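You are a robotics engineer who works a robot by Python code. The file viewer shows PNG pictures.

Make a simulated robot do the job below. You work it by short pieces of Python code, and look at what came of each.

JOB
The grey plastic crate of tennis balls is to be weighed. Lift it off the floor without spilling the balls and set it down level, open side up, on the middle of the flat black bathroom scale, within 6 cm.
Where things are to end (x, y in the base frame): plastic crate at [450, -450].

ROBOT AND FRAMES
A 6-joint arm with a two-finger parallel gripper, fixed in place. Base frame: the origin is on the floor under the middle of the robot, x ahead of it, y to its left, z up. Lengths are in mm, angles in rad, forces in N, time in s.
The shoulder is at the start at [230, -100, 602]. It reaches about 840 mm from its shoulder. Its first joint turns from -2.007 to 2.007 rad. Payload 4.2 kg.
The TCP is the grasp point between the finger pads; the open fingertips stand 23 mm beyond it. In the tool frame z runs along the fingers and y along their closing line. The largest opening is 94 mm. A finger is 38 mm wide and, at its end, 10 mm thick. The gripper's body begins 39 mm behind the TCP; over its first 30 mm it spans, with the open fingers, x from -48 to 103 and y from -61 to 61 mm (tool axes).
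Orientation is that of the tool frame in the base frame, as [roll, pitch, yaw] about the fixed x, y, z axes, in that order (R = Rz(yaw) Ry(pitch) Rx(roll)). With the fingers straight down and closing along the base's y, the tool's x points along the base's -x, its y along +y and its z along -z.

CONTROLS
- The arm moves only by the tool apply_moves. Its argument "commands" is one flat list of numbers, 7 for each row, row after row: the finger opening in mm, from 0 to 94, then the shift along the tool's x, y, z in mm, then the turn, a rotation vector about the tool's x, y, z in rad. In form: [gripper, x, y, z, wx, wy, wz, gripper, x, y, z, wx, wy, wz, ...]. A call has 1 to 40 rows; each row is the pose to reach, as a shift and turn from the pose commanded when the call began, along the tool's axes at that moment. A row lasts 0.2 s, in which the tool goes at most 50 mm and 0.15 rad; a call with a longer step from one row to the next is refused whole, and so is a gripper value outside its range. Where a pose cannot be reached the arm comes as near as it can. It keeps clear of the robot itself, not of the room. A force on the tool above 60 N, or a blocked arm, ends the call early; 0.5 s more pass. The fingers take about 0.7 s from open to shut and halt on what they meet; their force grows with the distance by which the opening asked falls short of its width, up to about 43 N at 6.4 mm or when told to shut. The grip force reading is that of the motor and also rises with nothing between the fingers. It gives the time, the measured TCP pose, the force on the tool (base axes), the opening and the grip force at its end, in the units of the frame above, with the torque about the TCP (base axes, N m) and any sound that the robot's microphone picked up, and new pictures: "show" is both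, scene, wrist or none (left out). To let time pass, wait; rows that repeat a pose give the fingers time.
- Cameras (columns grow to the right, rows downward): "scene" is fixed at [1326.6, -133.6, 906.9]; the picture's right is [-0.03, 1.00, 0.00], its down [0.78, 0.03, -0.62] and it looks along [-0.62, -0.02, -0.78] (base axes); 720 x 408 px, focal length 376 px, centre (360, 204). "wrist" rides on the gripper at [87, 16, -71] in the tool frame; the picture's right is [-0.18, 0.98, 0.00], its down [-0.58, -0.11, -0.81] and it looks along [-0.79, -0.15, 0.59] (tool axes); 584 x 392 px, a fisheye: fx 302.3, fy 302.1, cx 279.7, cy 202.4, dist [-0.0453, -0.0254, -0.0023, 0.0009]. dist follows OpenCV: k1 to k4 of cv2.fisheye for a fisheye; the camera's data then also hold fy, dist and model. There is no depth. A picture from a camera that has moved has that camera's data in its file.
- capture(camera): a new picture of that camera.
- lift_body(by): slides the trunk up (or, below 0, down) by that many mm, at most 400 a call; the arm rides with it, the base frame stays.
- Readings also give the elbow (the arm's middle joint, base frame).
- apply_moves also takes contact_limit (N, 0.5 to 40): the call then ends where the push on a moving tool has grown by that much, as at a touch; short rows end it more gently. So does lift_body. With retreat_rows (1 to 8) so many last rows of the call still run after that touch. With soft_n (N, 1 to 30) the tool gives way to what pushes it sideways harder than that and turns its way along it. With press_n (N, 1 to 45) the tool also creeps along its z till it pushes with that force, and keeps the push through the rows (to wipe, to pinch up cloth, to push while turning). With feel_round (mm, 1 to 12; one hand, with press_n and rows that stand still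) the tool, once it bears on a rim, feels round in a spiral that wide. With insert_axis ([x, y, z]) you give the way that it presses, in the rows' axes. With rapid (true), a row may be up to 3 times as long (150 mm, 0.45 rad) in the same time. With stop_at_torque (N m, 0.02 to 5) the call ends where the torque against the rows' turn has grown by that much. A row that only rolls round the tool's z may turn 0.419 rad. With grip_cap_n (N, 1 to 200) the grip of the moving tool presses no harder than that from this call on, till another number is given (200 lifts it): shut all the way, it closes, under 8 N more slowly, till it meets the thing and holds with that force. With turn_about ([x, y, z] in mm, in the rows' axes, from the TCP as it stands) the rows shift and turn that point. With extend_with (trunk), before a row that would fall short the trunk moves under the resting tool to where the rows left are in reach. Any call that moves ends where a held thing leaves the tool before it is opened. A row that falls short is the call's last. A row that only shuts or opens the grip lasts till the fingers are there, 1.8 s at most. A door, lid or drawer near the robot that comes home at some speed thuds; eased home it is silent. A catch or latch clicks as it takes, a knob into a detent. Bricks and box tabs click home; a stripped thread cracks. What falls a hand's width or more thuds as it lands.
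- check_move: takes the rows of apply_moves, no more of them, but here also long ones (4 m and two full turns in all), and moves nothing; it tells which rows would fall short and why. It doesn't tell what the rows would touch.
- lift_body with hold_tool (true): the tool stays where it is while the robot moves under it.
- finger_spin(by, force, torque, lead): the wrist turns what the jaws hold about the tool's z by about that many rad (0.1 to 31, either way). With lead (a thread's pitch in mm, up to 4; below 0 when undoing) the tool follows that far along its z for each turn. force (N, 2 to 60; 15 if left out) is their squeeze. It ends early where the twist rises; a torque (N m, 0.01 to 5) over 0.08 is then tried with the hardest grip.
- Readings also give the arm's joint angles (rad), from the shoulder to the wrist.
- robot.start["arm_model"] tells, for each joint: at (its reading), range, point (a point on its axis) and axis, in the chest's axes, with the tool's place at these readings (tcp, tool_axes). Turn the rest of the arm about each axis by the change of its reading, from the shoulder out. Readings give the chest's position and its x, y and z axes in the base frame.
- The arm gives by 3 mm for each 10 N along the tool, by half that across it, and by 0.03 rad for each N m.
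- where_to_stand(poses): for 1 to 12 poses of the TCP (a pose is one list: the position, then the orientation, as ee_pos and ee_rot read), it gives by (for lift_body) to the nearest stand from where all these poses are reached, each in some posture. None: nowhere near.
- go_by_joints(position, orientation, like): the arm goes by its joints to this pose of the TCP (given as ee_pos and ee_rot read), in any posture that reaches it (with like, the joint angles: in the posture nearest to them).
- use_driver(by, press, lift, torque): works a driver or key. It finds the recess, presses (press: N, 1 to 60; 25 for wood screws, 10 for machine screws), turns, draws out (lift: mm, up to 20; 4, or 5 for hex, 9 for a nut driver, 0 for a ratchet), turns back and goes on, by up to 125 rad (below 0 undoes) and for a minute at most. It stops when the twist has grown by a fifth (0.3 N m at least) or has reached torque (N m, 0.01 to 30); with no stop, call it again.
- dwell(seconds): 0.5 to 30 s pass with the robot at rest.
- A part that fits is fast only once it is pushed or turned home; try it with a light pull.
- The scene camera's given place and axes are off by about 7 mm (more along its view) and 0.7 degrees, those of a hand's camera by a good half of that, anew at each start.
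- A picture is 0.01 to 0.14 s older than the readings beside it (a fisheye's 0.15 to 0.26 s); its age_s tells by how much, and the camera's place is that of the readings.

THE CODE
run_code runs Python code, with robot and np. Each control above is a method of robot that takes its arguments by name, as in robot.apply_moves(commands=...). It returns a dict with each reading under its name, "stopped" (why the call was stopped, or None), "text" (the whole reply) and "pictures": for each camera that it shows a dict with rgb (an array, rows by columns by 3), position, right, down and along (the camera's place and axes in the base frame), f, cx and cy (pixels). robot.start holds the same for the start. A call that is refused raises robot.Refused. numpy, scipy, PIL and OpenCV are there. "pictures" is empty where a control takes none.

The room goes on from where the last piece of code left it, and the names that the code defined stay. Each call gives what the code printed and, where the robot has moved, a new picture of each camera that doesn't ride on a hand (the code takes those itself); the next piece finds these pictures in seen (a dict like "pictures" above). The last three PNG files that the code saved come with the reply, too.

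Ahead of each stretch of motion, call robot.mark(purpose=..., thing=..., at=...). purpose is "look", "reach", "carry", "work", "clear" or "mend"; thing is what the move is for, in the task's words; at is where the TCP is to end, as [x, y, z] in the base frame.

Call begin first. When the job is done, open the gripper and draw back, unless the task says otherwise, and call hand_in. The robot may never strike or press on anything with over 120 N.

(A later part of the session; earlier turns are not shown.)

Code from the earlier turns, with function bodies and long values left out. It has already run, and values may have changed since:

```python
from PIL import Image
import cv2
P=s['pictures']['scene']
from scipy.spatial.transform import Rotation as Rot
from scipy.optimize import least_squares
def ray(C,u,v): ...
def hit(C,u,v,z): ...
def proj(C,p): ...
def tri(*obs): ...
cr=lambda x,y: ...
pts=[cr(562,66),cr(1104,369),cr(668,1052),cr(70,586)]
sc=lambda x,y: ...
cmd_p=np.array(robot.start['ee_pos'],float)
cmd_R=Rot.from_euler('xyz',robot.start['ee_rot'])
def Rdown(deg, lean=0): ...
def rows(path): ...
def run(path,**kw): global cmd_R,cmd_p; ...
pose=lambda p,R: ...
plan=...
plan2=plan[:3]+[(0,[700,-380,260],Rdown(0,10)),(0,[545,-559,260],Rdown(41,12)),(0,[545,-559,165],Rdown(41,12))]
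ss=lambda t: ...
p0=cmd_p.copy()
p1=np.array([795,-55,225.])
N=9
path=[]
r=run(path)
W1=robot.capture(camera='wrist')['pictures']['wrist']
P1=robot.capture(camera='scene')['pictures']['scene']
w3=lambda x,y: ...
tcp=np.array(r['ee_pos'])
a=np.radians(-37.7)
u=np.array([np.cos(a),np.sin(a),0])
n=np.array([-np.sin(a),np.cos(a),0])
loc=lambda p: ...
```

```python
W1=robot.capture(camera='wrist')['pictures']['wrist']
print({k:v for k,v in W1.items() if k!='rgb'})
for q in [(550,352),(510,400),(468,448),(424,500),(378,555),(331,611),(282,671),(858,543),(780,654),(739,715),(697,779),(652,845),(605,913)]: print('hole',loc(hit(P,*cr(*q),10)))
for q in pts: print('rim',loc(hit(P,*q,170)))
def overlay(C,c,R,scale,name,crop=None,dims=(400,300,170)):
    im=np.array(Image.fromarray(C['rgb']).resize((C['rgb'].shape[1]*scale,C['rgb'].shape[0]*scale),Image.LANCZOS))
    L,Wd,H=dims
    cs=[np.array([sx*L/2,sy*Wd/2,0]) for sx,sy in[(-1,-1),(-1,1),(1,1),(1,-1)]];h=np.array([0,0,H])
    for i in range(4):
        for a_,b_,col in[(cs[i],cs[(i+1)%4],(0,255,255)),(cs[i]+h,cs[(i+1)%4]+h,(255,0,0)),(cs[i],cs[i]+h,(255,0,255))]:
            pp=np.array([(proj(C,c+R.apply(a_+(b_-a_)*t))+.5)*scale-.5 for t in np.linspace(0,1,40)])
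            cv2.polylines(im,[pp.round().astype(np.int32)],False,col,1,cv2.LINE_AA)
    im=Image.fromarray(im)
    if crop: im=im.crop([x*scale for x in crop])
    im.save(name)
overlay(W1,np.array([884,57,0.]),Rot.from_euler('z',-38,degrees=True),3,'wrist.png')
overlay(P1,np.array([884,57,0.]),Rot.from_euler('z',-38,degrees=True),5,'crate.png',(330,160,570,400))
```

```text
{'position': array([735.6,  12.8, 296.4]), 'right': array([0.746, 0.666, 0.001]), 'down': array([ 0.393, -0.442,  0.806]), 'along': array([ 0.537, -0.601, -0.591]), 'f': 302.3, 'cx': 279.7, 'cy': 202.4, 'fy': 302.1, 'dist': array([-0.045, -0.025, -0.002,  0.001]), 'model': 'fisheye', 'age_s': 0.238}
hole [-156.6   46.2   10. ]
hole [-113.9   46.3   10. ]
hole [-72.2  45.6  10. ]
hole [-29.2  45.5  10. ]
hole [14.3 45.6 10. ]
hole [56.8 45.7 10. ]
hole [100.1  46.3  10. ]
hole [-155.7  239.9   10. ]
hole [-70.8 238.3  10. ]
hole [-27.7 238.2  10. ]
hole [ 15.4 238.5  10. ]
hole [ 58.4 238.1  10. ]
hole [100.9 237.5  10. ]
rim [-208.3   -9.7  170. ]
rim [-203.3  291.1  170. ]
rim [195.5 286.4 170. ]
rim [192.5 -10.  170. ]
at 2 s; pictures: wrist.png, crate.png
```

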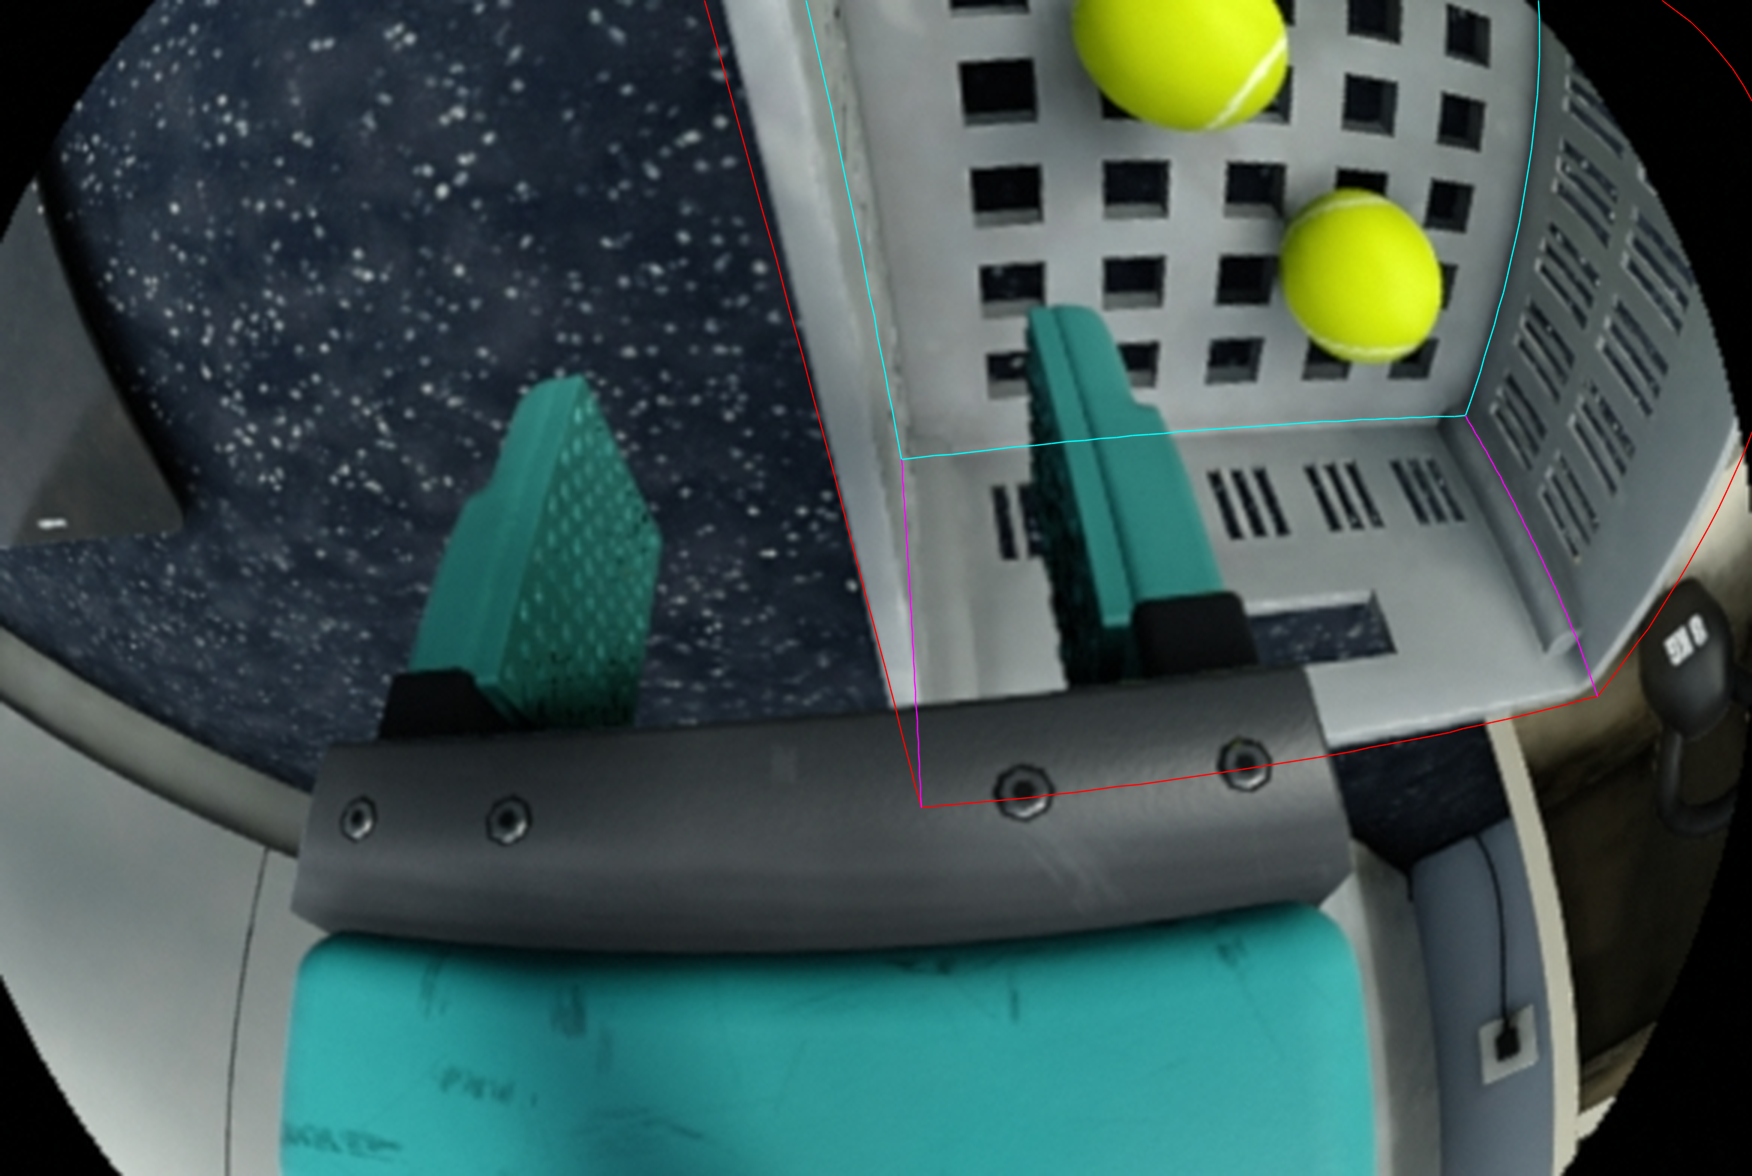

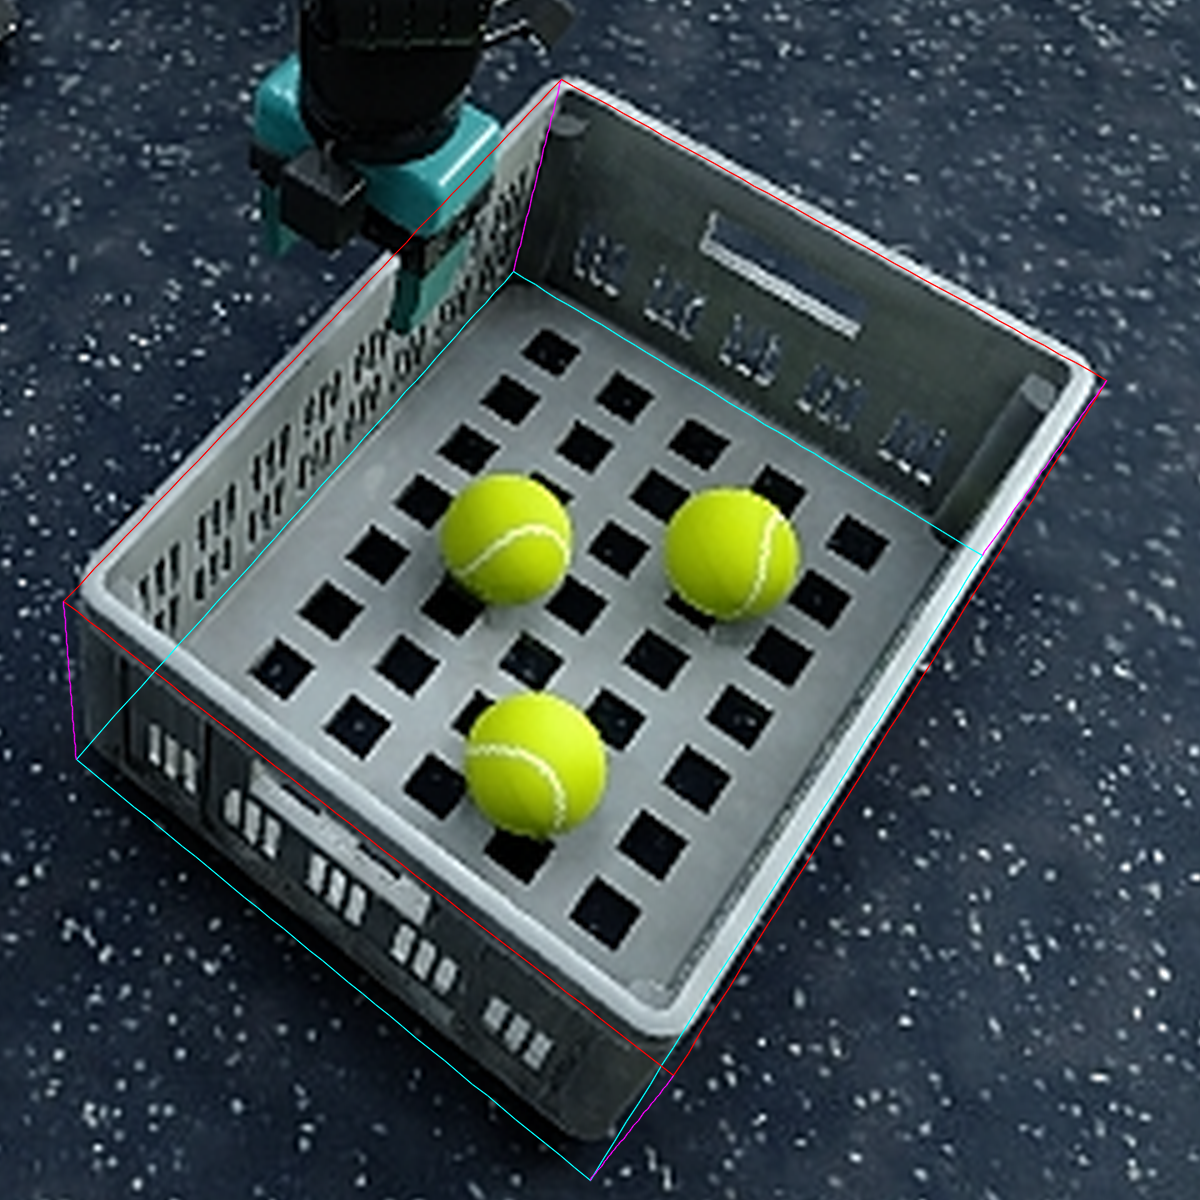

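```python
p0=cmd_p.copy();p1=np.array([794.5,-54.5,138.5]);N=6
robot.mark(purpose='reach',thing='plastic crate',at=[795,-55,138])
path=[(60+(34-60)*ss(i/N),p0+(p1-p0)*ss(i/N),Rdown(-37.7-0.9*ss(i/N))) for i in range(1,N+1)]
path.append((0,p1,Rdown(-38.6)))
r=run(path)
W2=robot.capture(camera='wrist')['pictures']['wrist'];P2=robot.capture(camera='scene')['pictures']['scene']
Image.fromarray(W2['rgb']).resize((1752,1176),Image.LANCZOS).save('wrist.png')
Image.fromarray(P2['rgb']).crop((330,160,570,400)).resize((1200,1200),Image.LANCZOS).save('crate.png')
```

```text
time: 5.2
ee_pos: [795.9, -53.6, 139.4]
ee_rot: [3.101, 0.002, 2.473]
ft_force: [1.5, 2.7, 0.1]
moment: [0.92, -0.84, 0.13]
grip_width: 9.9
gripper_force: 42.7
joint angles: [-0.066, 1.639, 0.0, 0.857, -0.037, 0.616, 0.756]
elbow: [573.6, -76.8, 542.2]
joints allow a turn about the tool's z of: [2.269, -3.665]
trunk travel left (down, up): [-197.0, 793.0]
chest position: [230.2, -0.6, 601.4]
chest axes: [[1.0, 0.0001, 0.0], [-0.0001, 1.0, 0.0001], [0.0, -0.0001, 1.0]]
at 5 s; pictures: scene, wrist.png, crate.png
```

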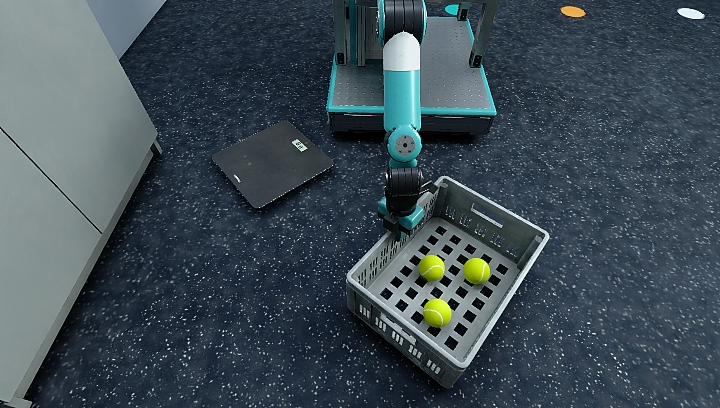

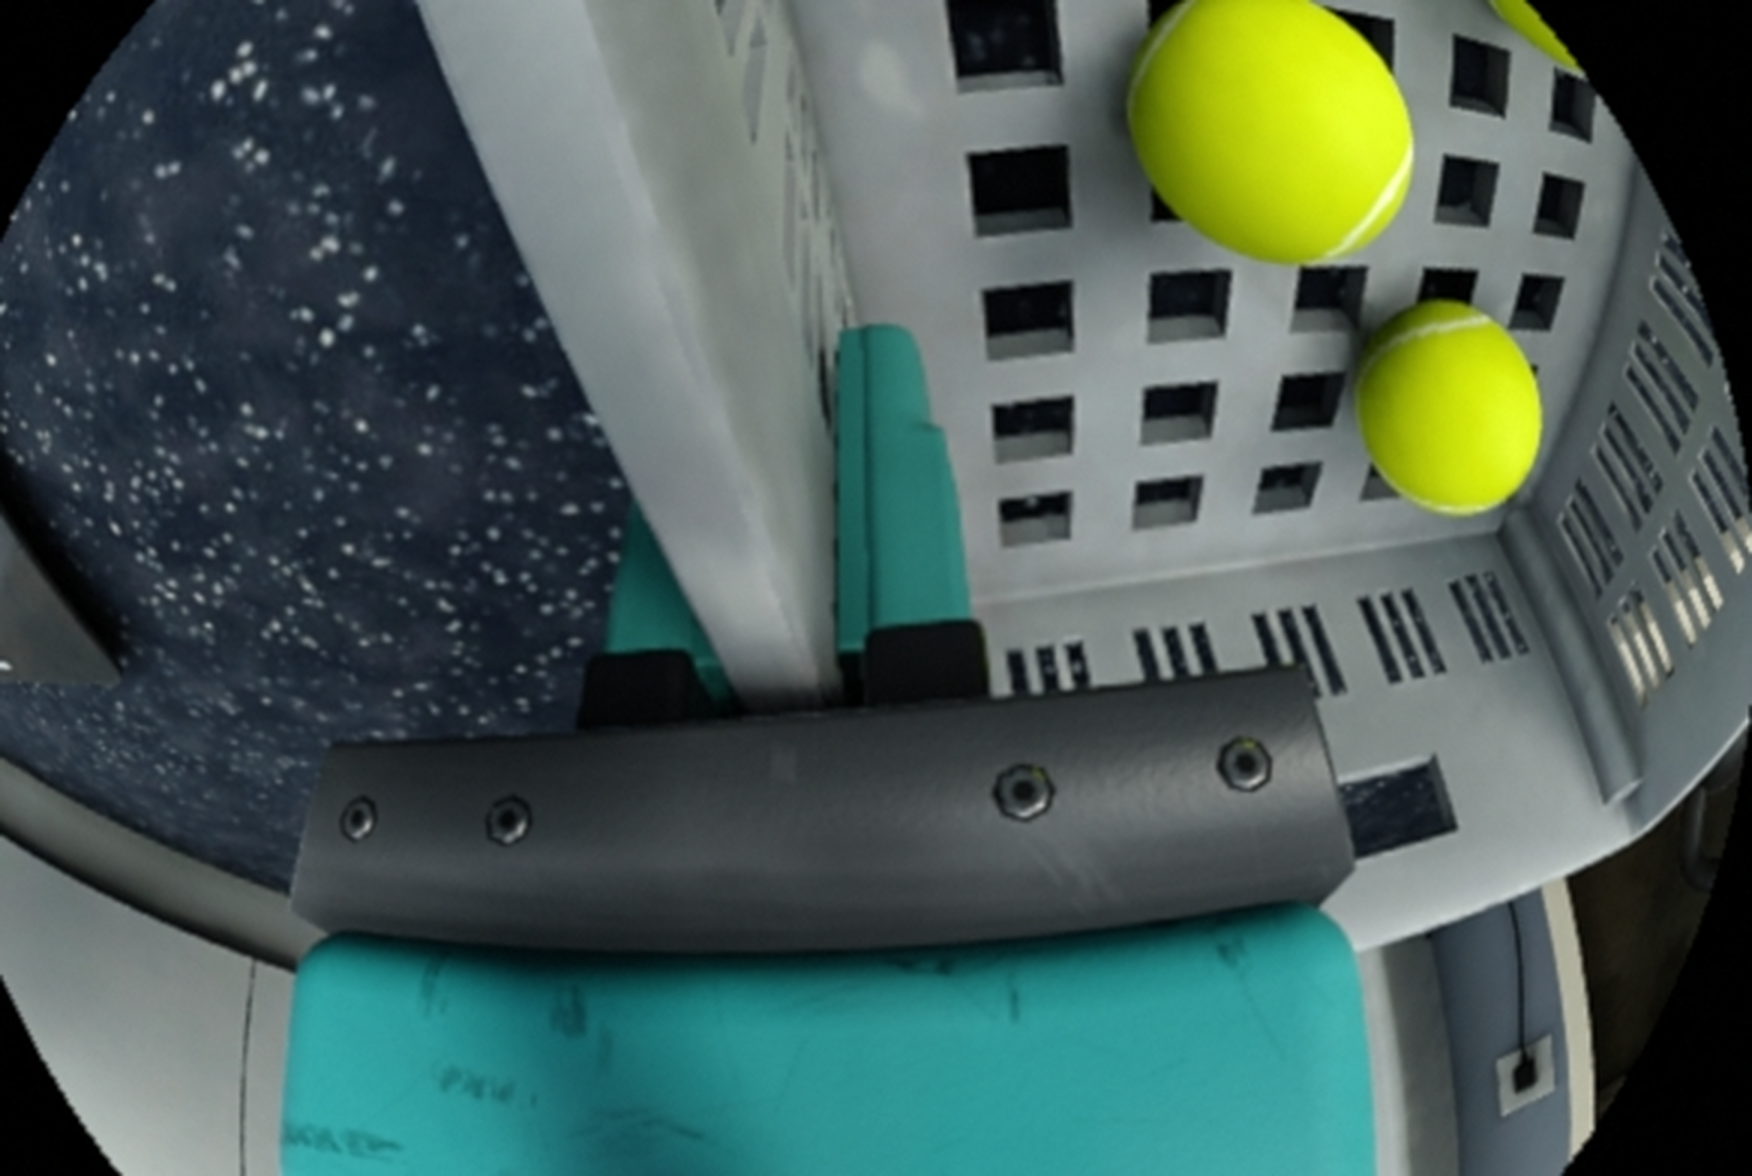

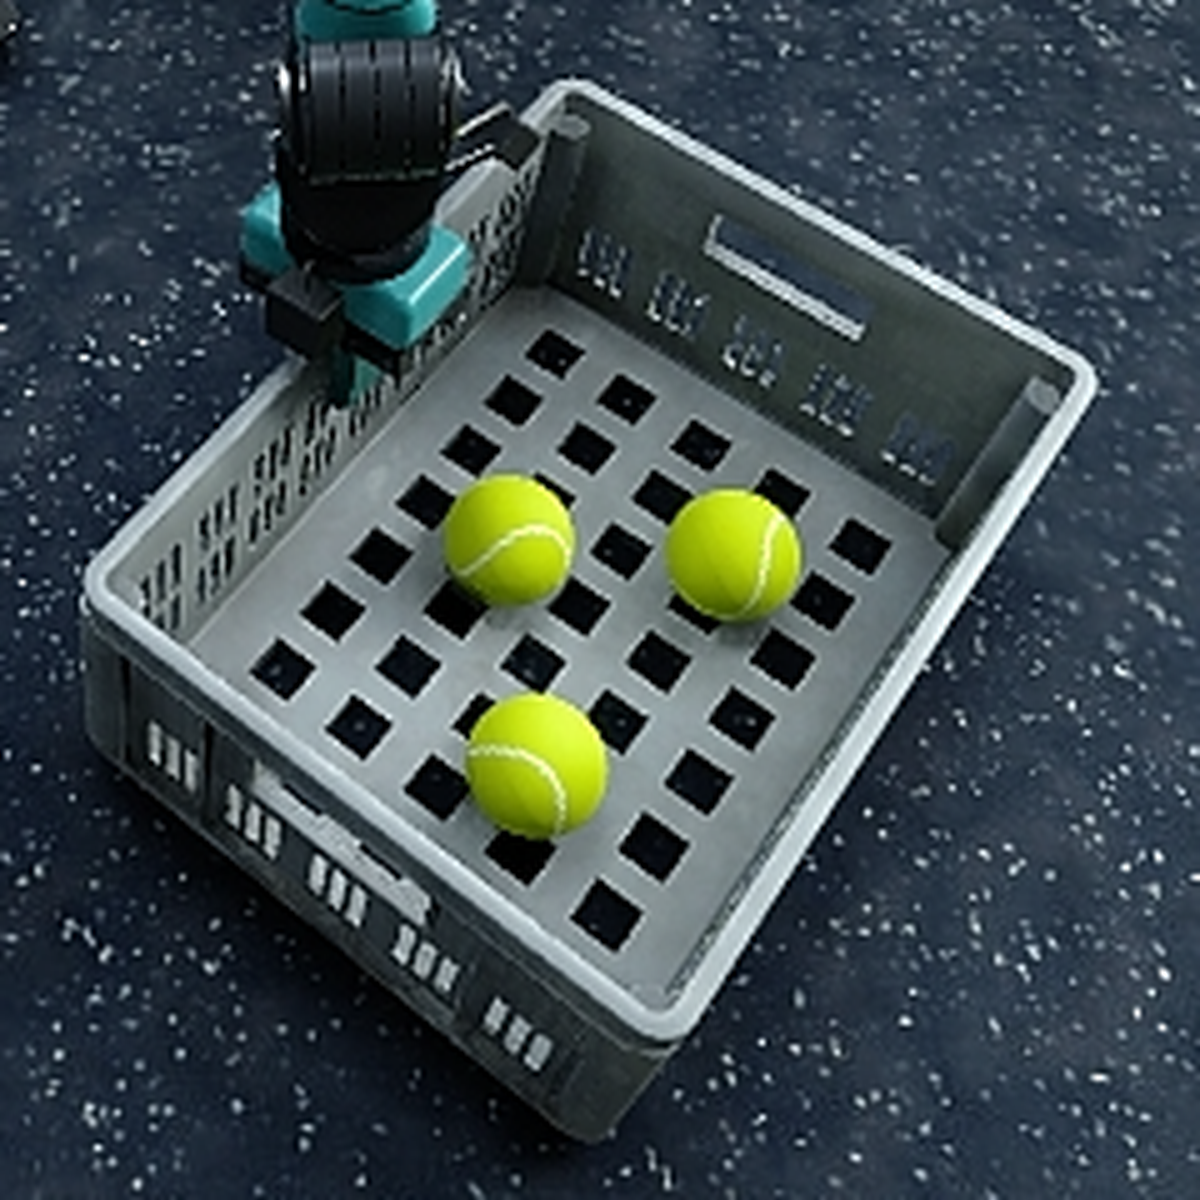

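```python
robot.mark(purpose='carry',thing='plastic crate',at=[355,-341,166])
p0=cmd_p.copy();N=8
path=[(0,p0+np.array([0,0,52])*ss(i/N)**1.4,Rdown(-38.6,7*ss(min(1,i/4)))) for i in range(1,N+1)]
r=run(path)
def look(crop=(320,140,580,400),k=4):
    Wx=robot.capture(camera='wrist')['pictures']['wrist'];Px=robot.capture(camera='scene')['pictures']['scene']
    Image.fromarray(Wx['rgb']).resize((1752,1176),Image.LANCZOS).save('wrist.png')
    Image.fromarray(Px['rgb']).crop(crop).resize(((crop[2]-crop[0])*k,(crop[3]-crop[1])*k),Image.LANCZOS).save('crate.png')
    return Wx,Px
W3,P3=look()
```

```text
time: 8.2
ee_pos: [793.7, -54.2, 190.5]
ee_rot: [3.021, 0.003, 2.463]
ft_force: [-0.3, 0.7, -11.7]
moment: [-1.44, 1.13, 0.0]
grip_width: 10.0
gripper_force: 43.2
joint angles: [-0.038, 1.457, 0.0, 1.105, -0.103, 0.496, 0.768]
elbow: [582.6, -87.1, 605.7]
joints allow a turn about the tool's z of: [2.094, -3.665]
trunk travel left (down, up): [-197.0, 793.0]
chest position: [230.5, -0.6, 601.2]
chest axes: [[1.0, 0.0, -0.0005], [0.0, 1.0, 0.0], [0.0005, 0.0, 1.0]]
at 8 s; pictures: scene, wrist.png, crate.png
```

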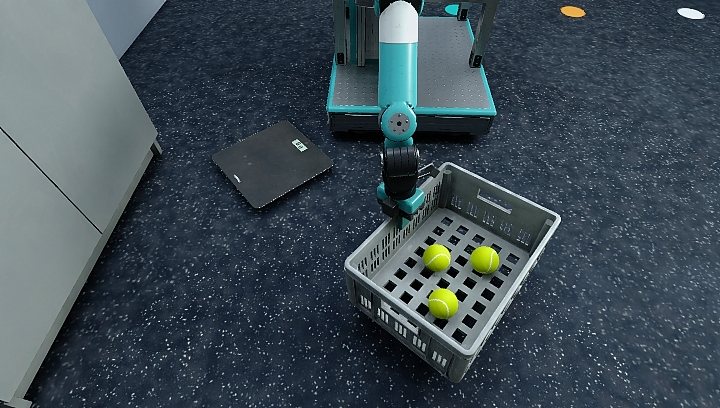

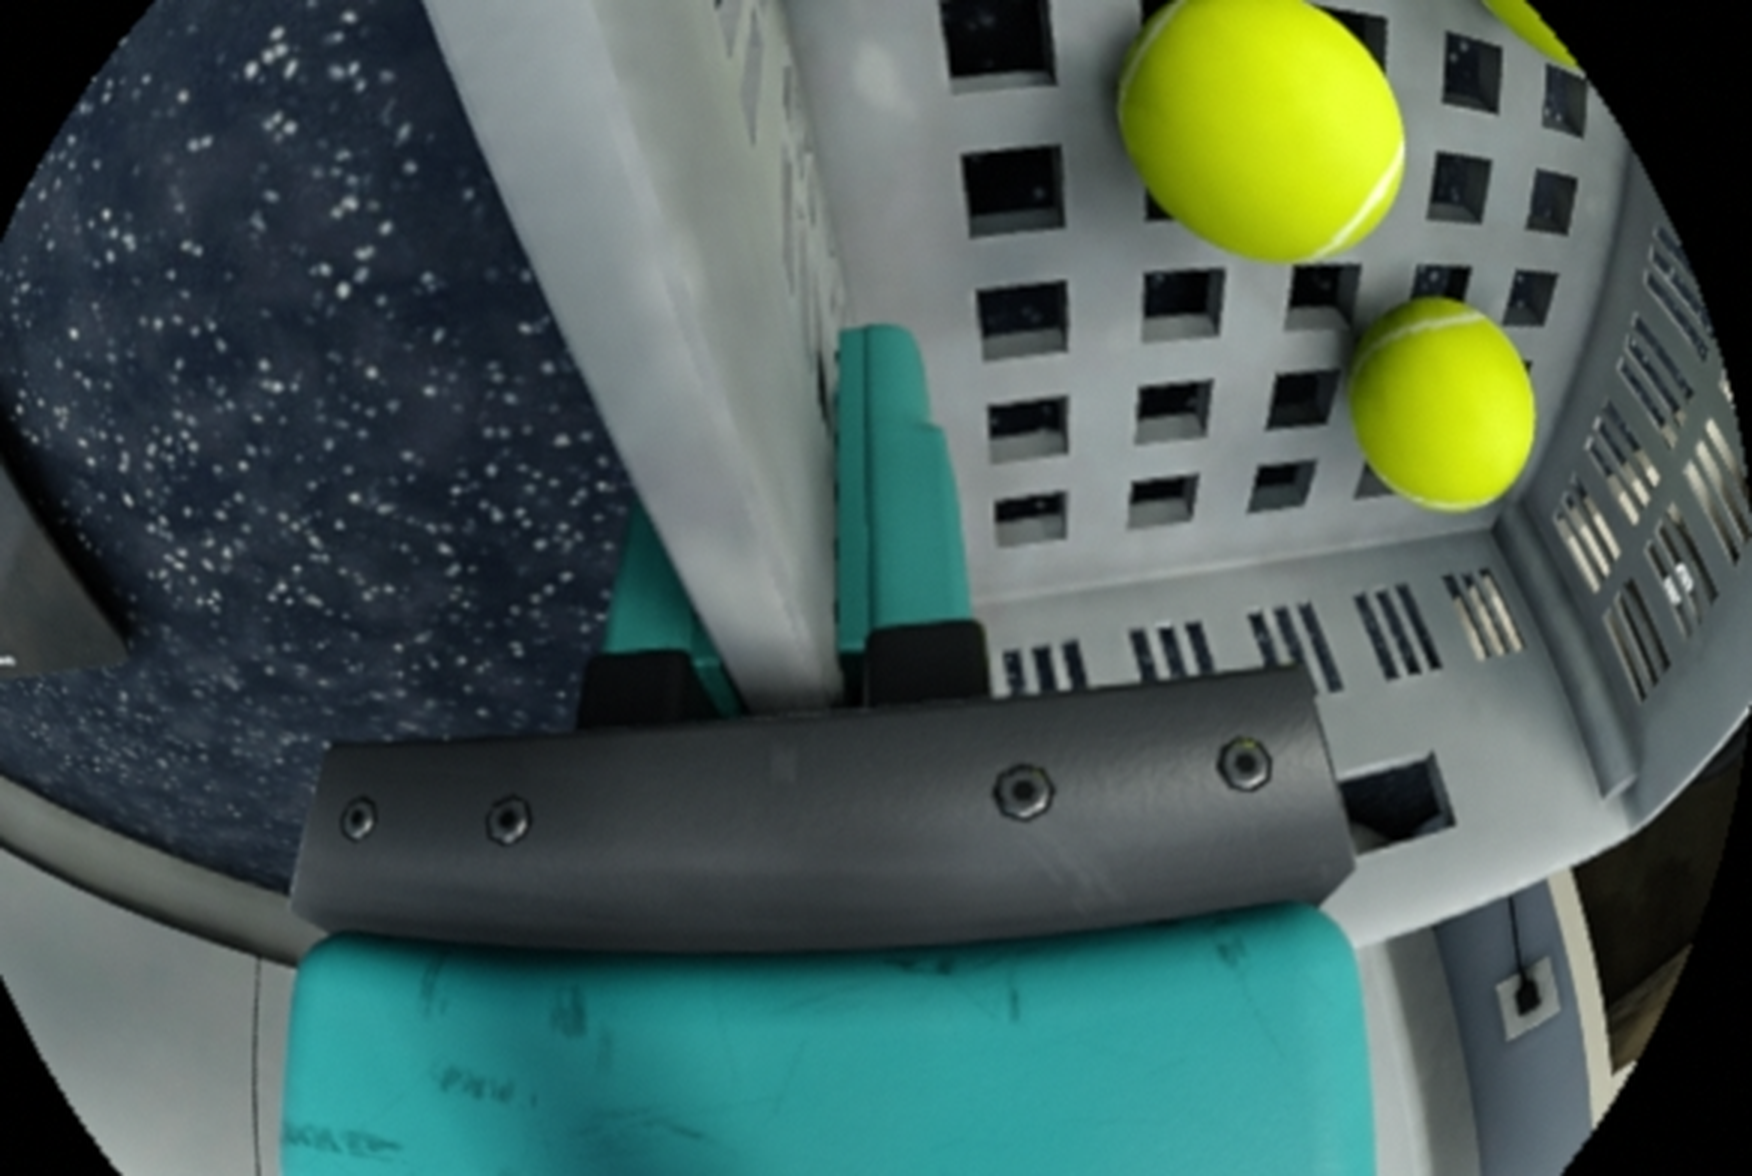

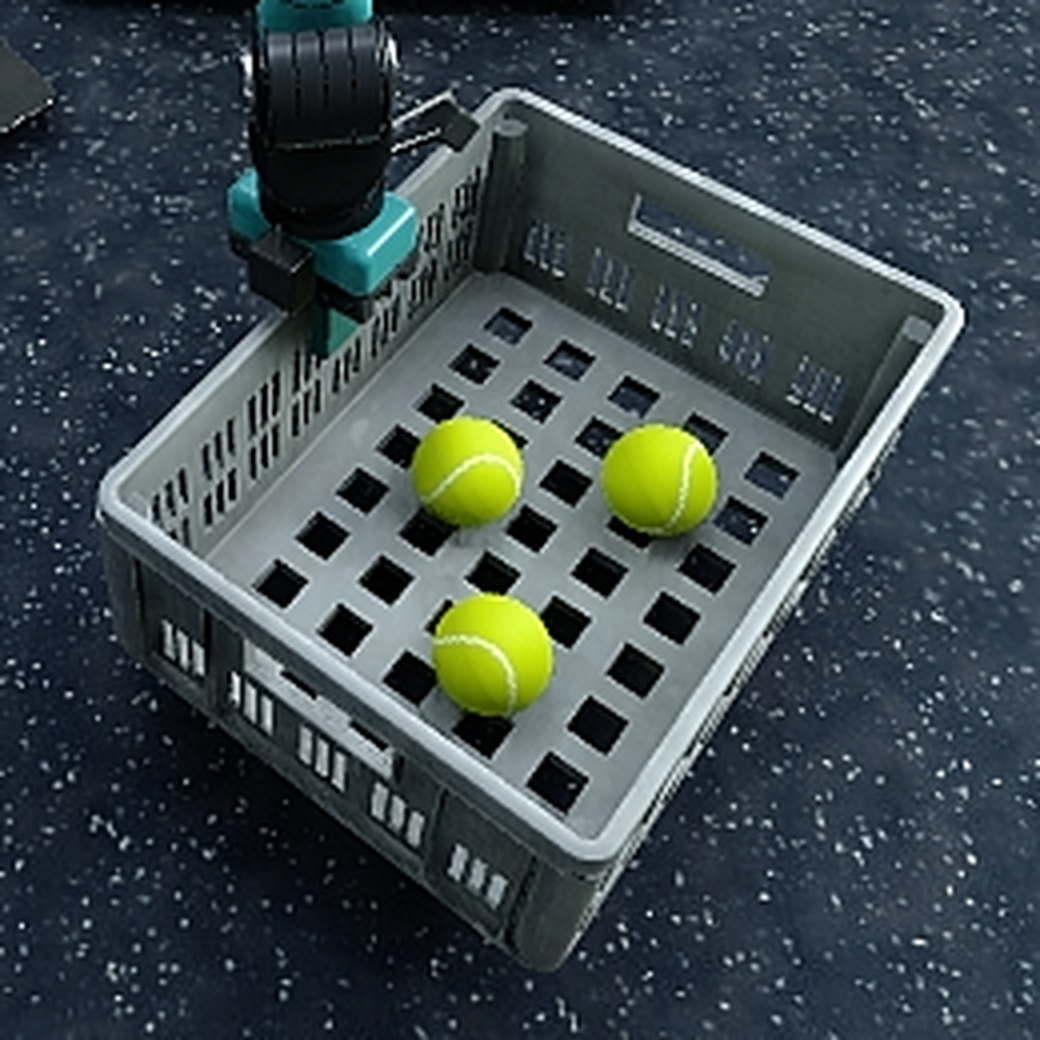

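```python
def fit(C,obs,x0):
    def res(x):
        R=Rot.from_euler('xyz',x[3:],degrees=True)
        return np.concatenate([proj(C,x[:3]+R.apply(m))-np.array(uv) for m,uv in obs])
    s=least_squares(res,x0);return s.x,np.sqrt(np.mean(s.fun**2))
hm=lambda i,j:np.array([(i-3.5)*42.8,(j-2)*48.,10.])
ids=[(4,0),(5,0),(6,0),(7,0),(5,1),(6,1),(7,1),(5,2),(7,2),(3,3),(4,3),(4,4),(5,4)]
o2=[(1021,190),(1029,320),(1033,429),(1036,519),(1189,305),(1179,412),(1167,502),(1330,299),(1288,488),(1479,75),(1466,191),(1559,205),(1538,302)]
o3=[(1014,191),(1022,321),(1028,430),(1031,519),(1183,304),(1174,411),(1163,501),(1323,298),(1282,486),(1472,72),(1459,187),(1553,202),(1531,298)]
for C,o in((W2,o2),(W3,o3)):
    print(fit(C,[(hm(*i),w3(*q)) for i,q in zip(ids,o)],np.array([884,57,0,0,0,-38.])))
pe=np.array([450,-450,0.])-142*np.array([np.cos(np.radians(-49)),np.sin(np.radians(-49)),0]);print(pe)
p0=cmd_p.copy();N=26;carry=[]
for i in range(1,N+1):
    t=i/N;s=ss(t)
    p=p0+(pe-p0)*s+np.array([25,-35,0])*np.sin(np.pi*s)
    p[2]=p0[2]+(222-p0[2])*ss(min(1,t/0.3))-(222-195)*ss(max(0,(t-0.7)/0.3))
    carry.append((0,p,Rdown(-38.6+(-139+38.6)*s,7-4*ss(min(1,t/0.25)))))
print(robot.check_move(commands=rows(carry))['text'])
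for g,p,R in carry[::3]+carry[-1:]:
    cs=np.array([p+R.apply([x,y,z]) for x in np.linspace(-200,200,41) for y in(-12,295) for z in(-31,139)])
    d=np.hypot(np.maximum(cs[:,0]-325,0),np.maximum(np.abs(cs[:,1])-278,0)).min()
    print(p.round(),'base gap',round(d),'min y',round(cs[:,1].min()))
```

```text
(array([886.122,  56.129,  -3.819,   0.4  ,  -0.06 , -38.696]), np.float64(0.22817474703398702))
(array([890.736,  64.403,  56.941,   4.367,   0.145, -39.159]), np.float64(0.22881961539470594))
[ 356.84  -342.831    0.   ]
every row is in reach
[793. -56. 192.] base gap 303 min y -194
[772. -80. 207.] base gap 295 min y -231
[ 730. -125.  221.] base gap 283 min y -299
[ 672. -180.  222.] base gap 271 min y -374
[ 601. -234.  222.] base gap 258 min y -434
[ 523. -278.  222.] base gap 177 min y -553
[ 448. -310.  221.] base gap 109 min y -637
[ 390. -331.  209.] base gap 70 min y -683
[ 359. -342.  196.] base gap 57 min y -701
[ 357. -343.  195.] base gap 56 min y -702
at 8 s; pictures: scene
```

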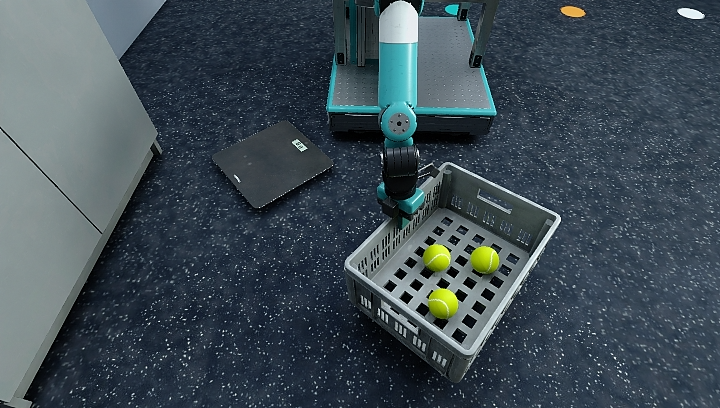

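```python
robot.mark(purpose='carry',thing='plastic crate',at=[357,-343,166])
r=run(carry)
W4,P4=look((170,40,400,240),5)
```

```text
time: 14.8
ee_pos: [358.2, -342.0, 193.4]
ee_rot: [3.086, -0.004, 0.716]
ft_force: [0.4, 0.3, -12.6]
moment: [1.5, 1.17, -0.01]
grip_width: 10.1
gripper_force: 42.9
joint angles: [1.1, 1.269, 0.0, 2.25, -0.017, -0.429, 1.319]
elbow: [383.1, -409.6, 669.8]
joints allow a turn about the tool's z of: [1.571, -4.189]
trunk travel left (down, up): [-197.0, 793.0]
chest position: [230.3, -0.8, 601.3]
chest axes: [[1.0, 0.0, -0.0003], [0.0, 1.0, 0.0004], [0.0003, -0.0004, 1.0]]
at 15 s; pictures: scene, wrist.png, crate.png
```

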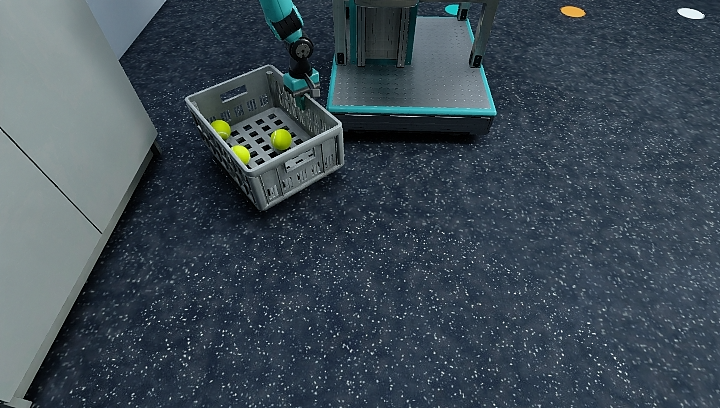

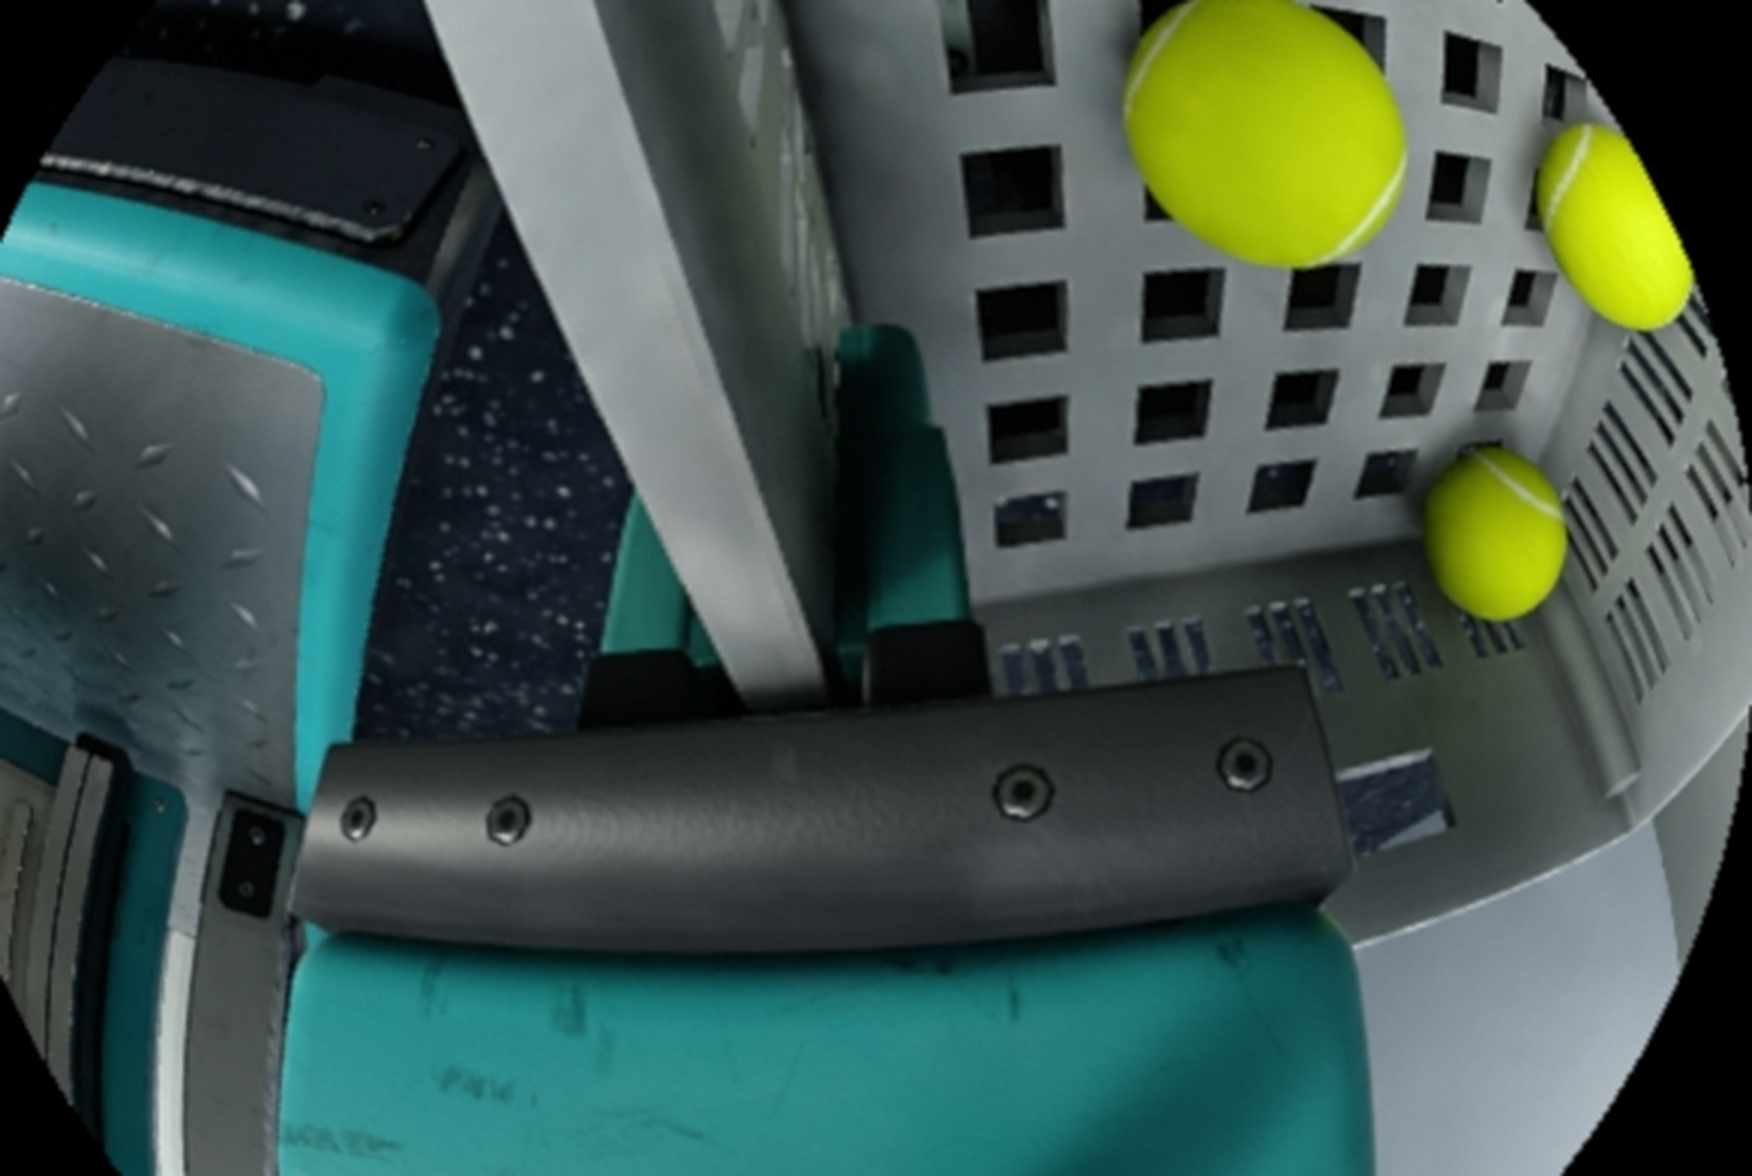

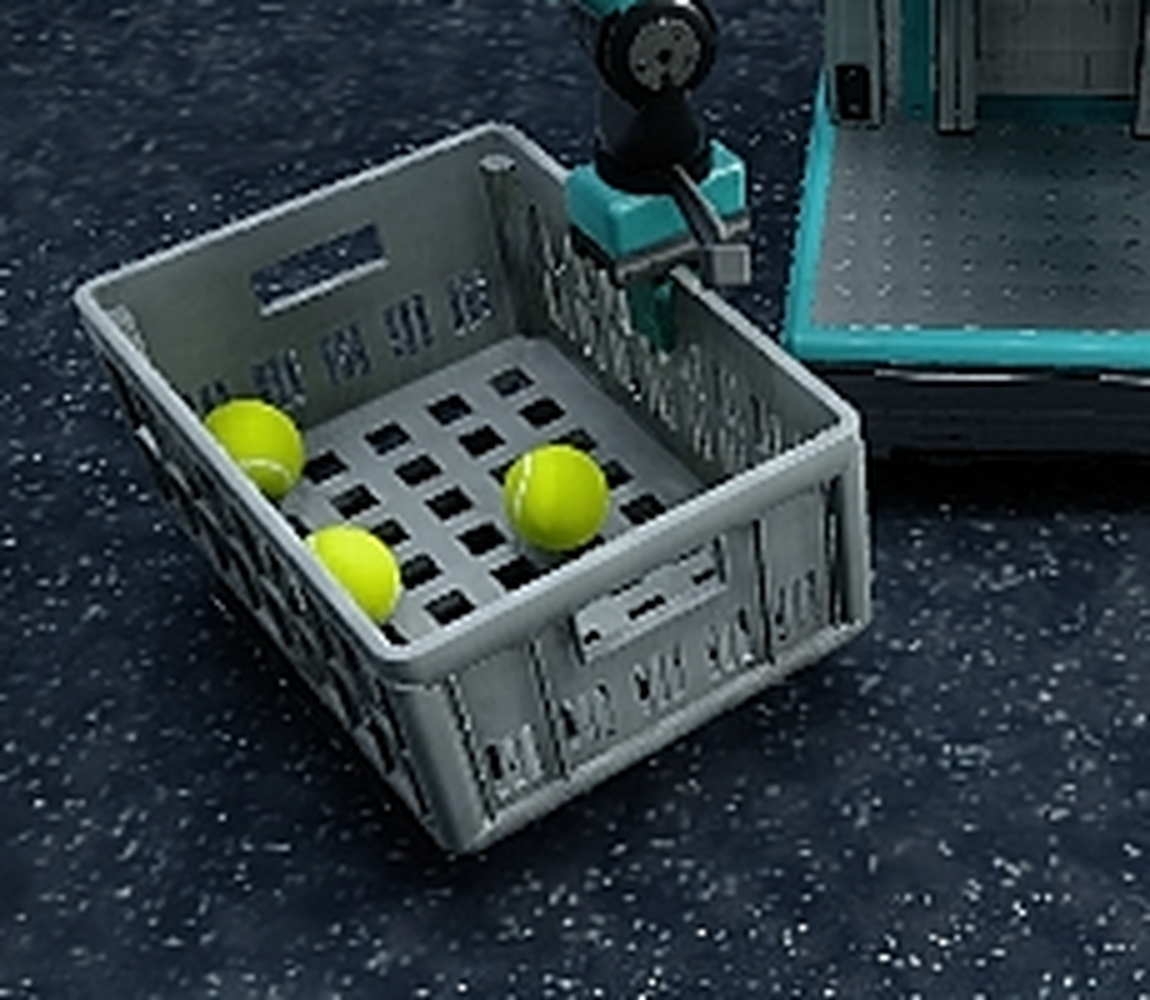

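```python
print(fit(W4,[(hm(*i),w3(*q)) for i,q in zip(ids,o3)],np.array([450,-450,50,0,0,-139.])))
robot.mark(purpose='carry',thing='plastic crate',at=[357,-343,165])
p0=cmd_p.copy();Rl=cmd_R
path=[(0,np.array([p0[0],p0[1],z]),Rl) for z in (190,185,180,175.5,172,169.5,167.5,165.5,163.5,161.5,159.5,157.5)]
r=run(path,contact_limit=8)
W5,P5=look((170,40,400,240),5)
```

```text
(array([ 448.799, -451.367,   51.004,    0.504,    0.409, -139.318]), np.float64(0.22941254398159266))
time: 17.6
ee_pos: [357.1, -342.1, 163.5]
ee_rot: [3.086, -0.002, 0.716]
ft_force: [0.3, 1.2, -11.5]
moment: [1.37, 1.13, 0.19]
grip_width: 10.1
gripper_force: 42.5
joint angles: [1.105, 1.356, 0.0, 2.18, -0.017, -0.447, 1.316]
elbow: [384.9, -411.2, 641.9]
joints allow a turn about the tool's z of: [1.571, -4.189]
trunk travel left (down, up): [-198.0, 792.0]
chest position: [230.3, -0.8, 601.2]
chest axes: [[1.0, 0.0, -0.0002], [0.0, 1.0, 0.0003], [0.0002, -0.0003, 1.0]]
stopped in row 12: the force on the tool changed by as much as was asked; the commanded pose now lies on the row's line, as far along as the tool got
at 18 s; pictures: scene, wrist.png, crate.png
```

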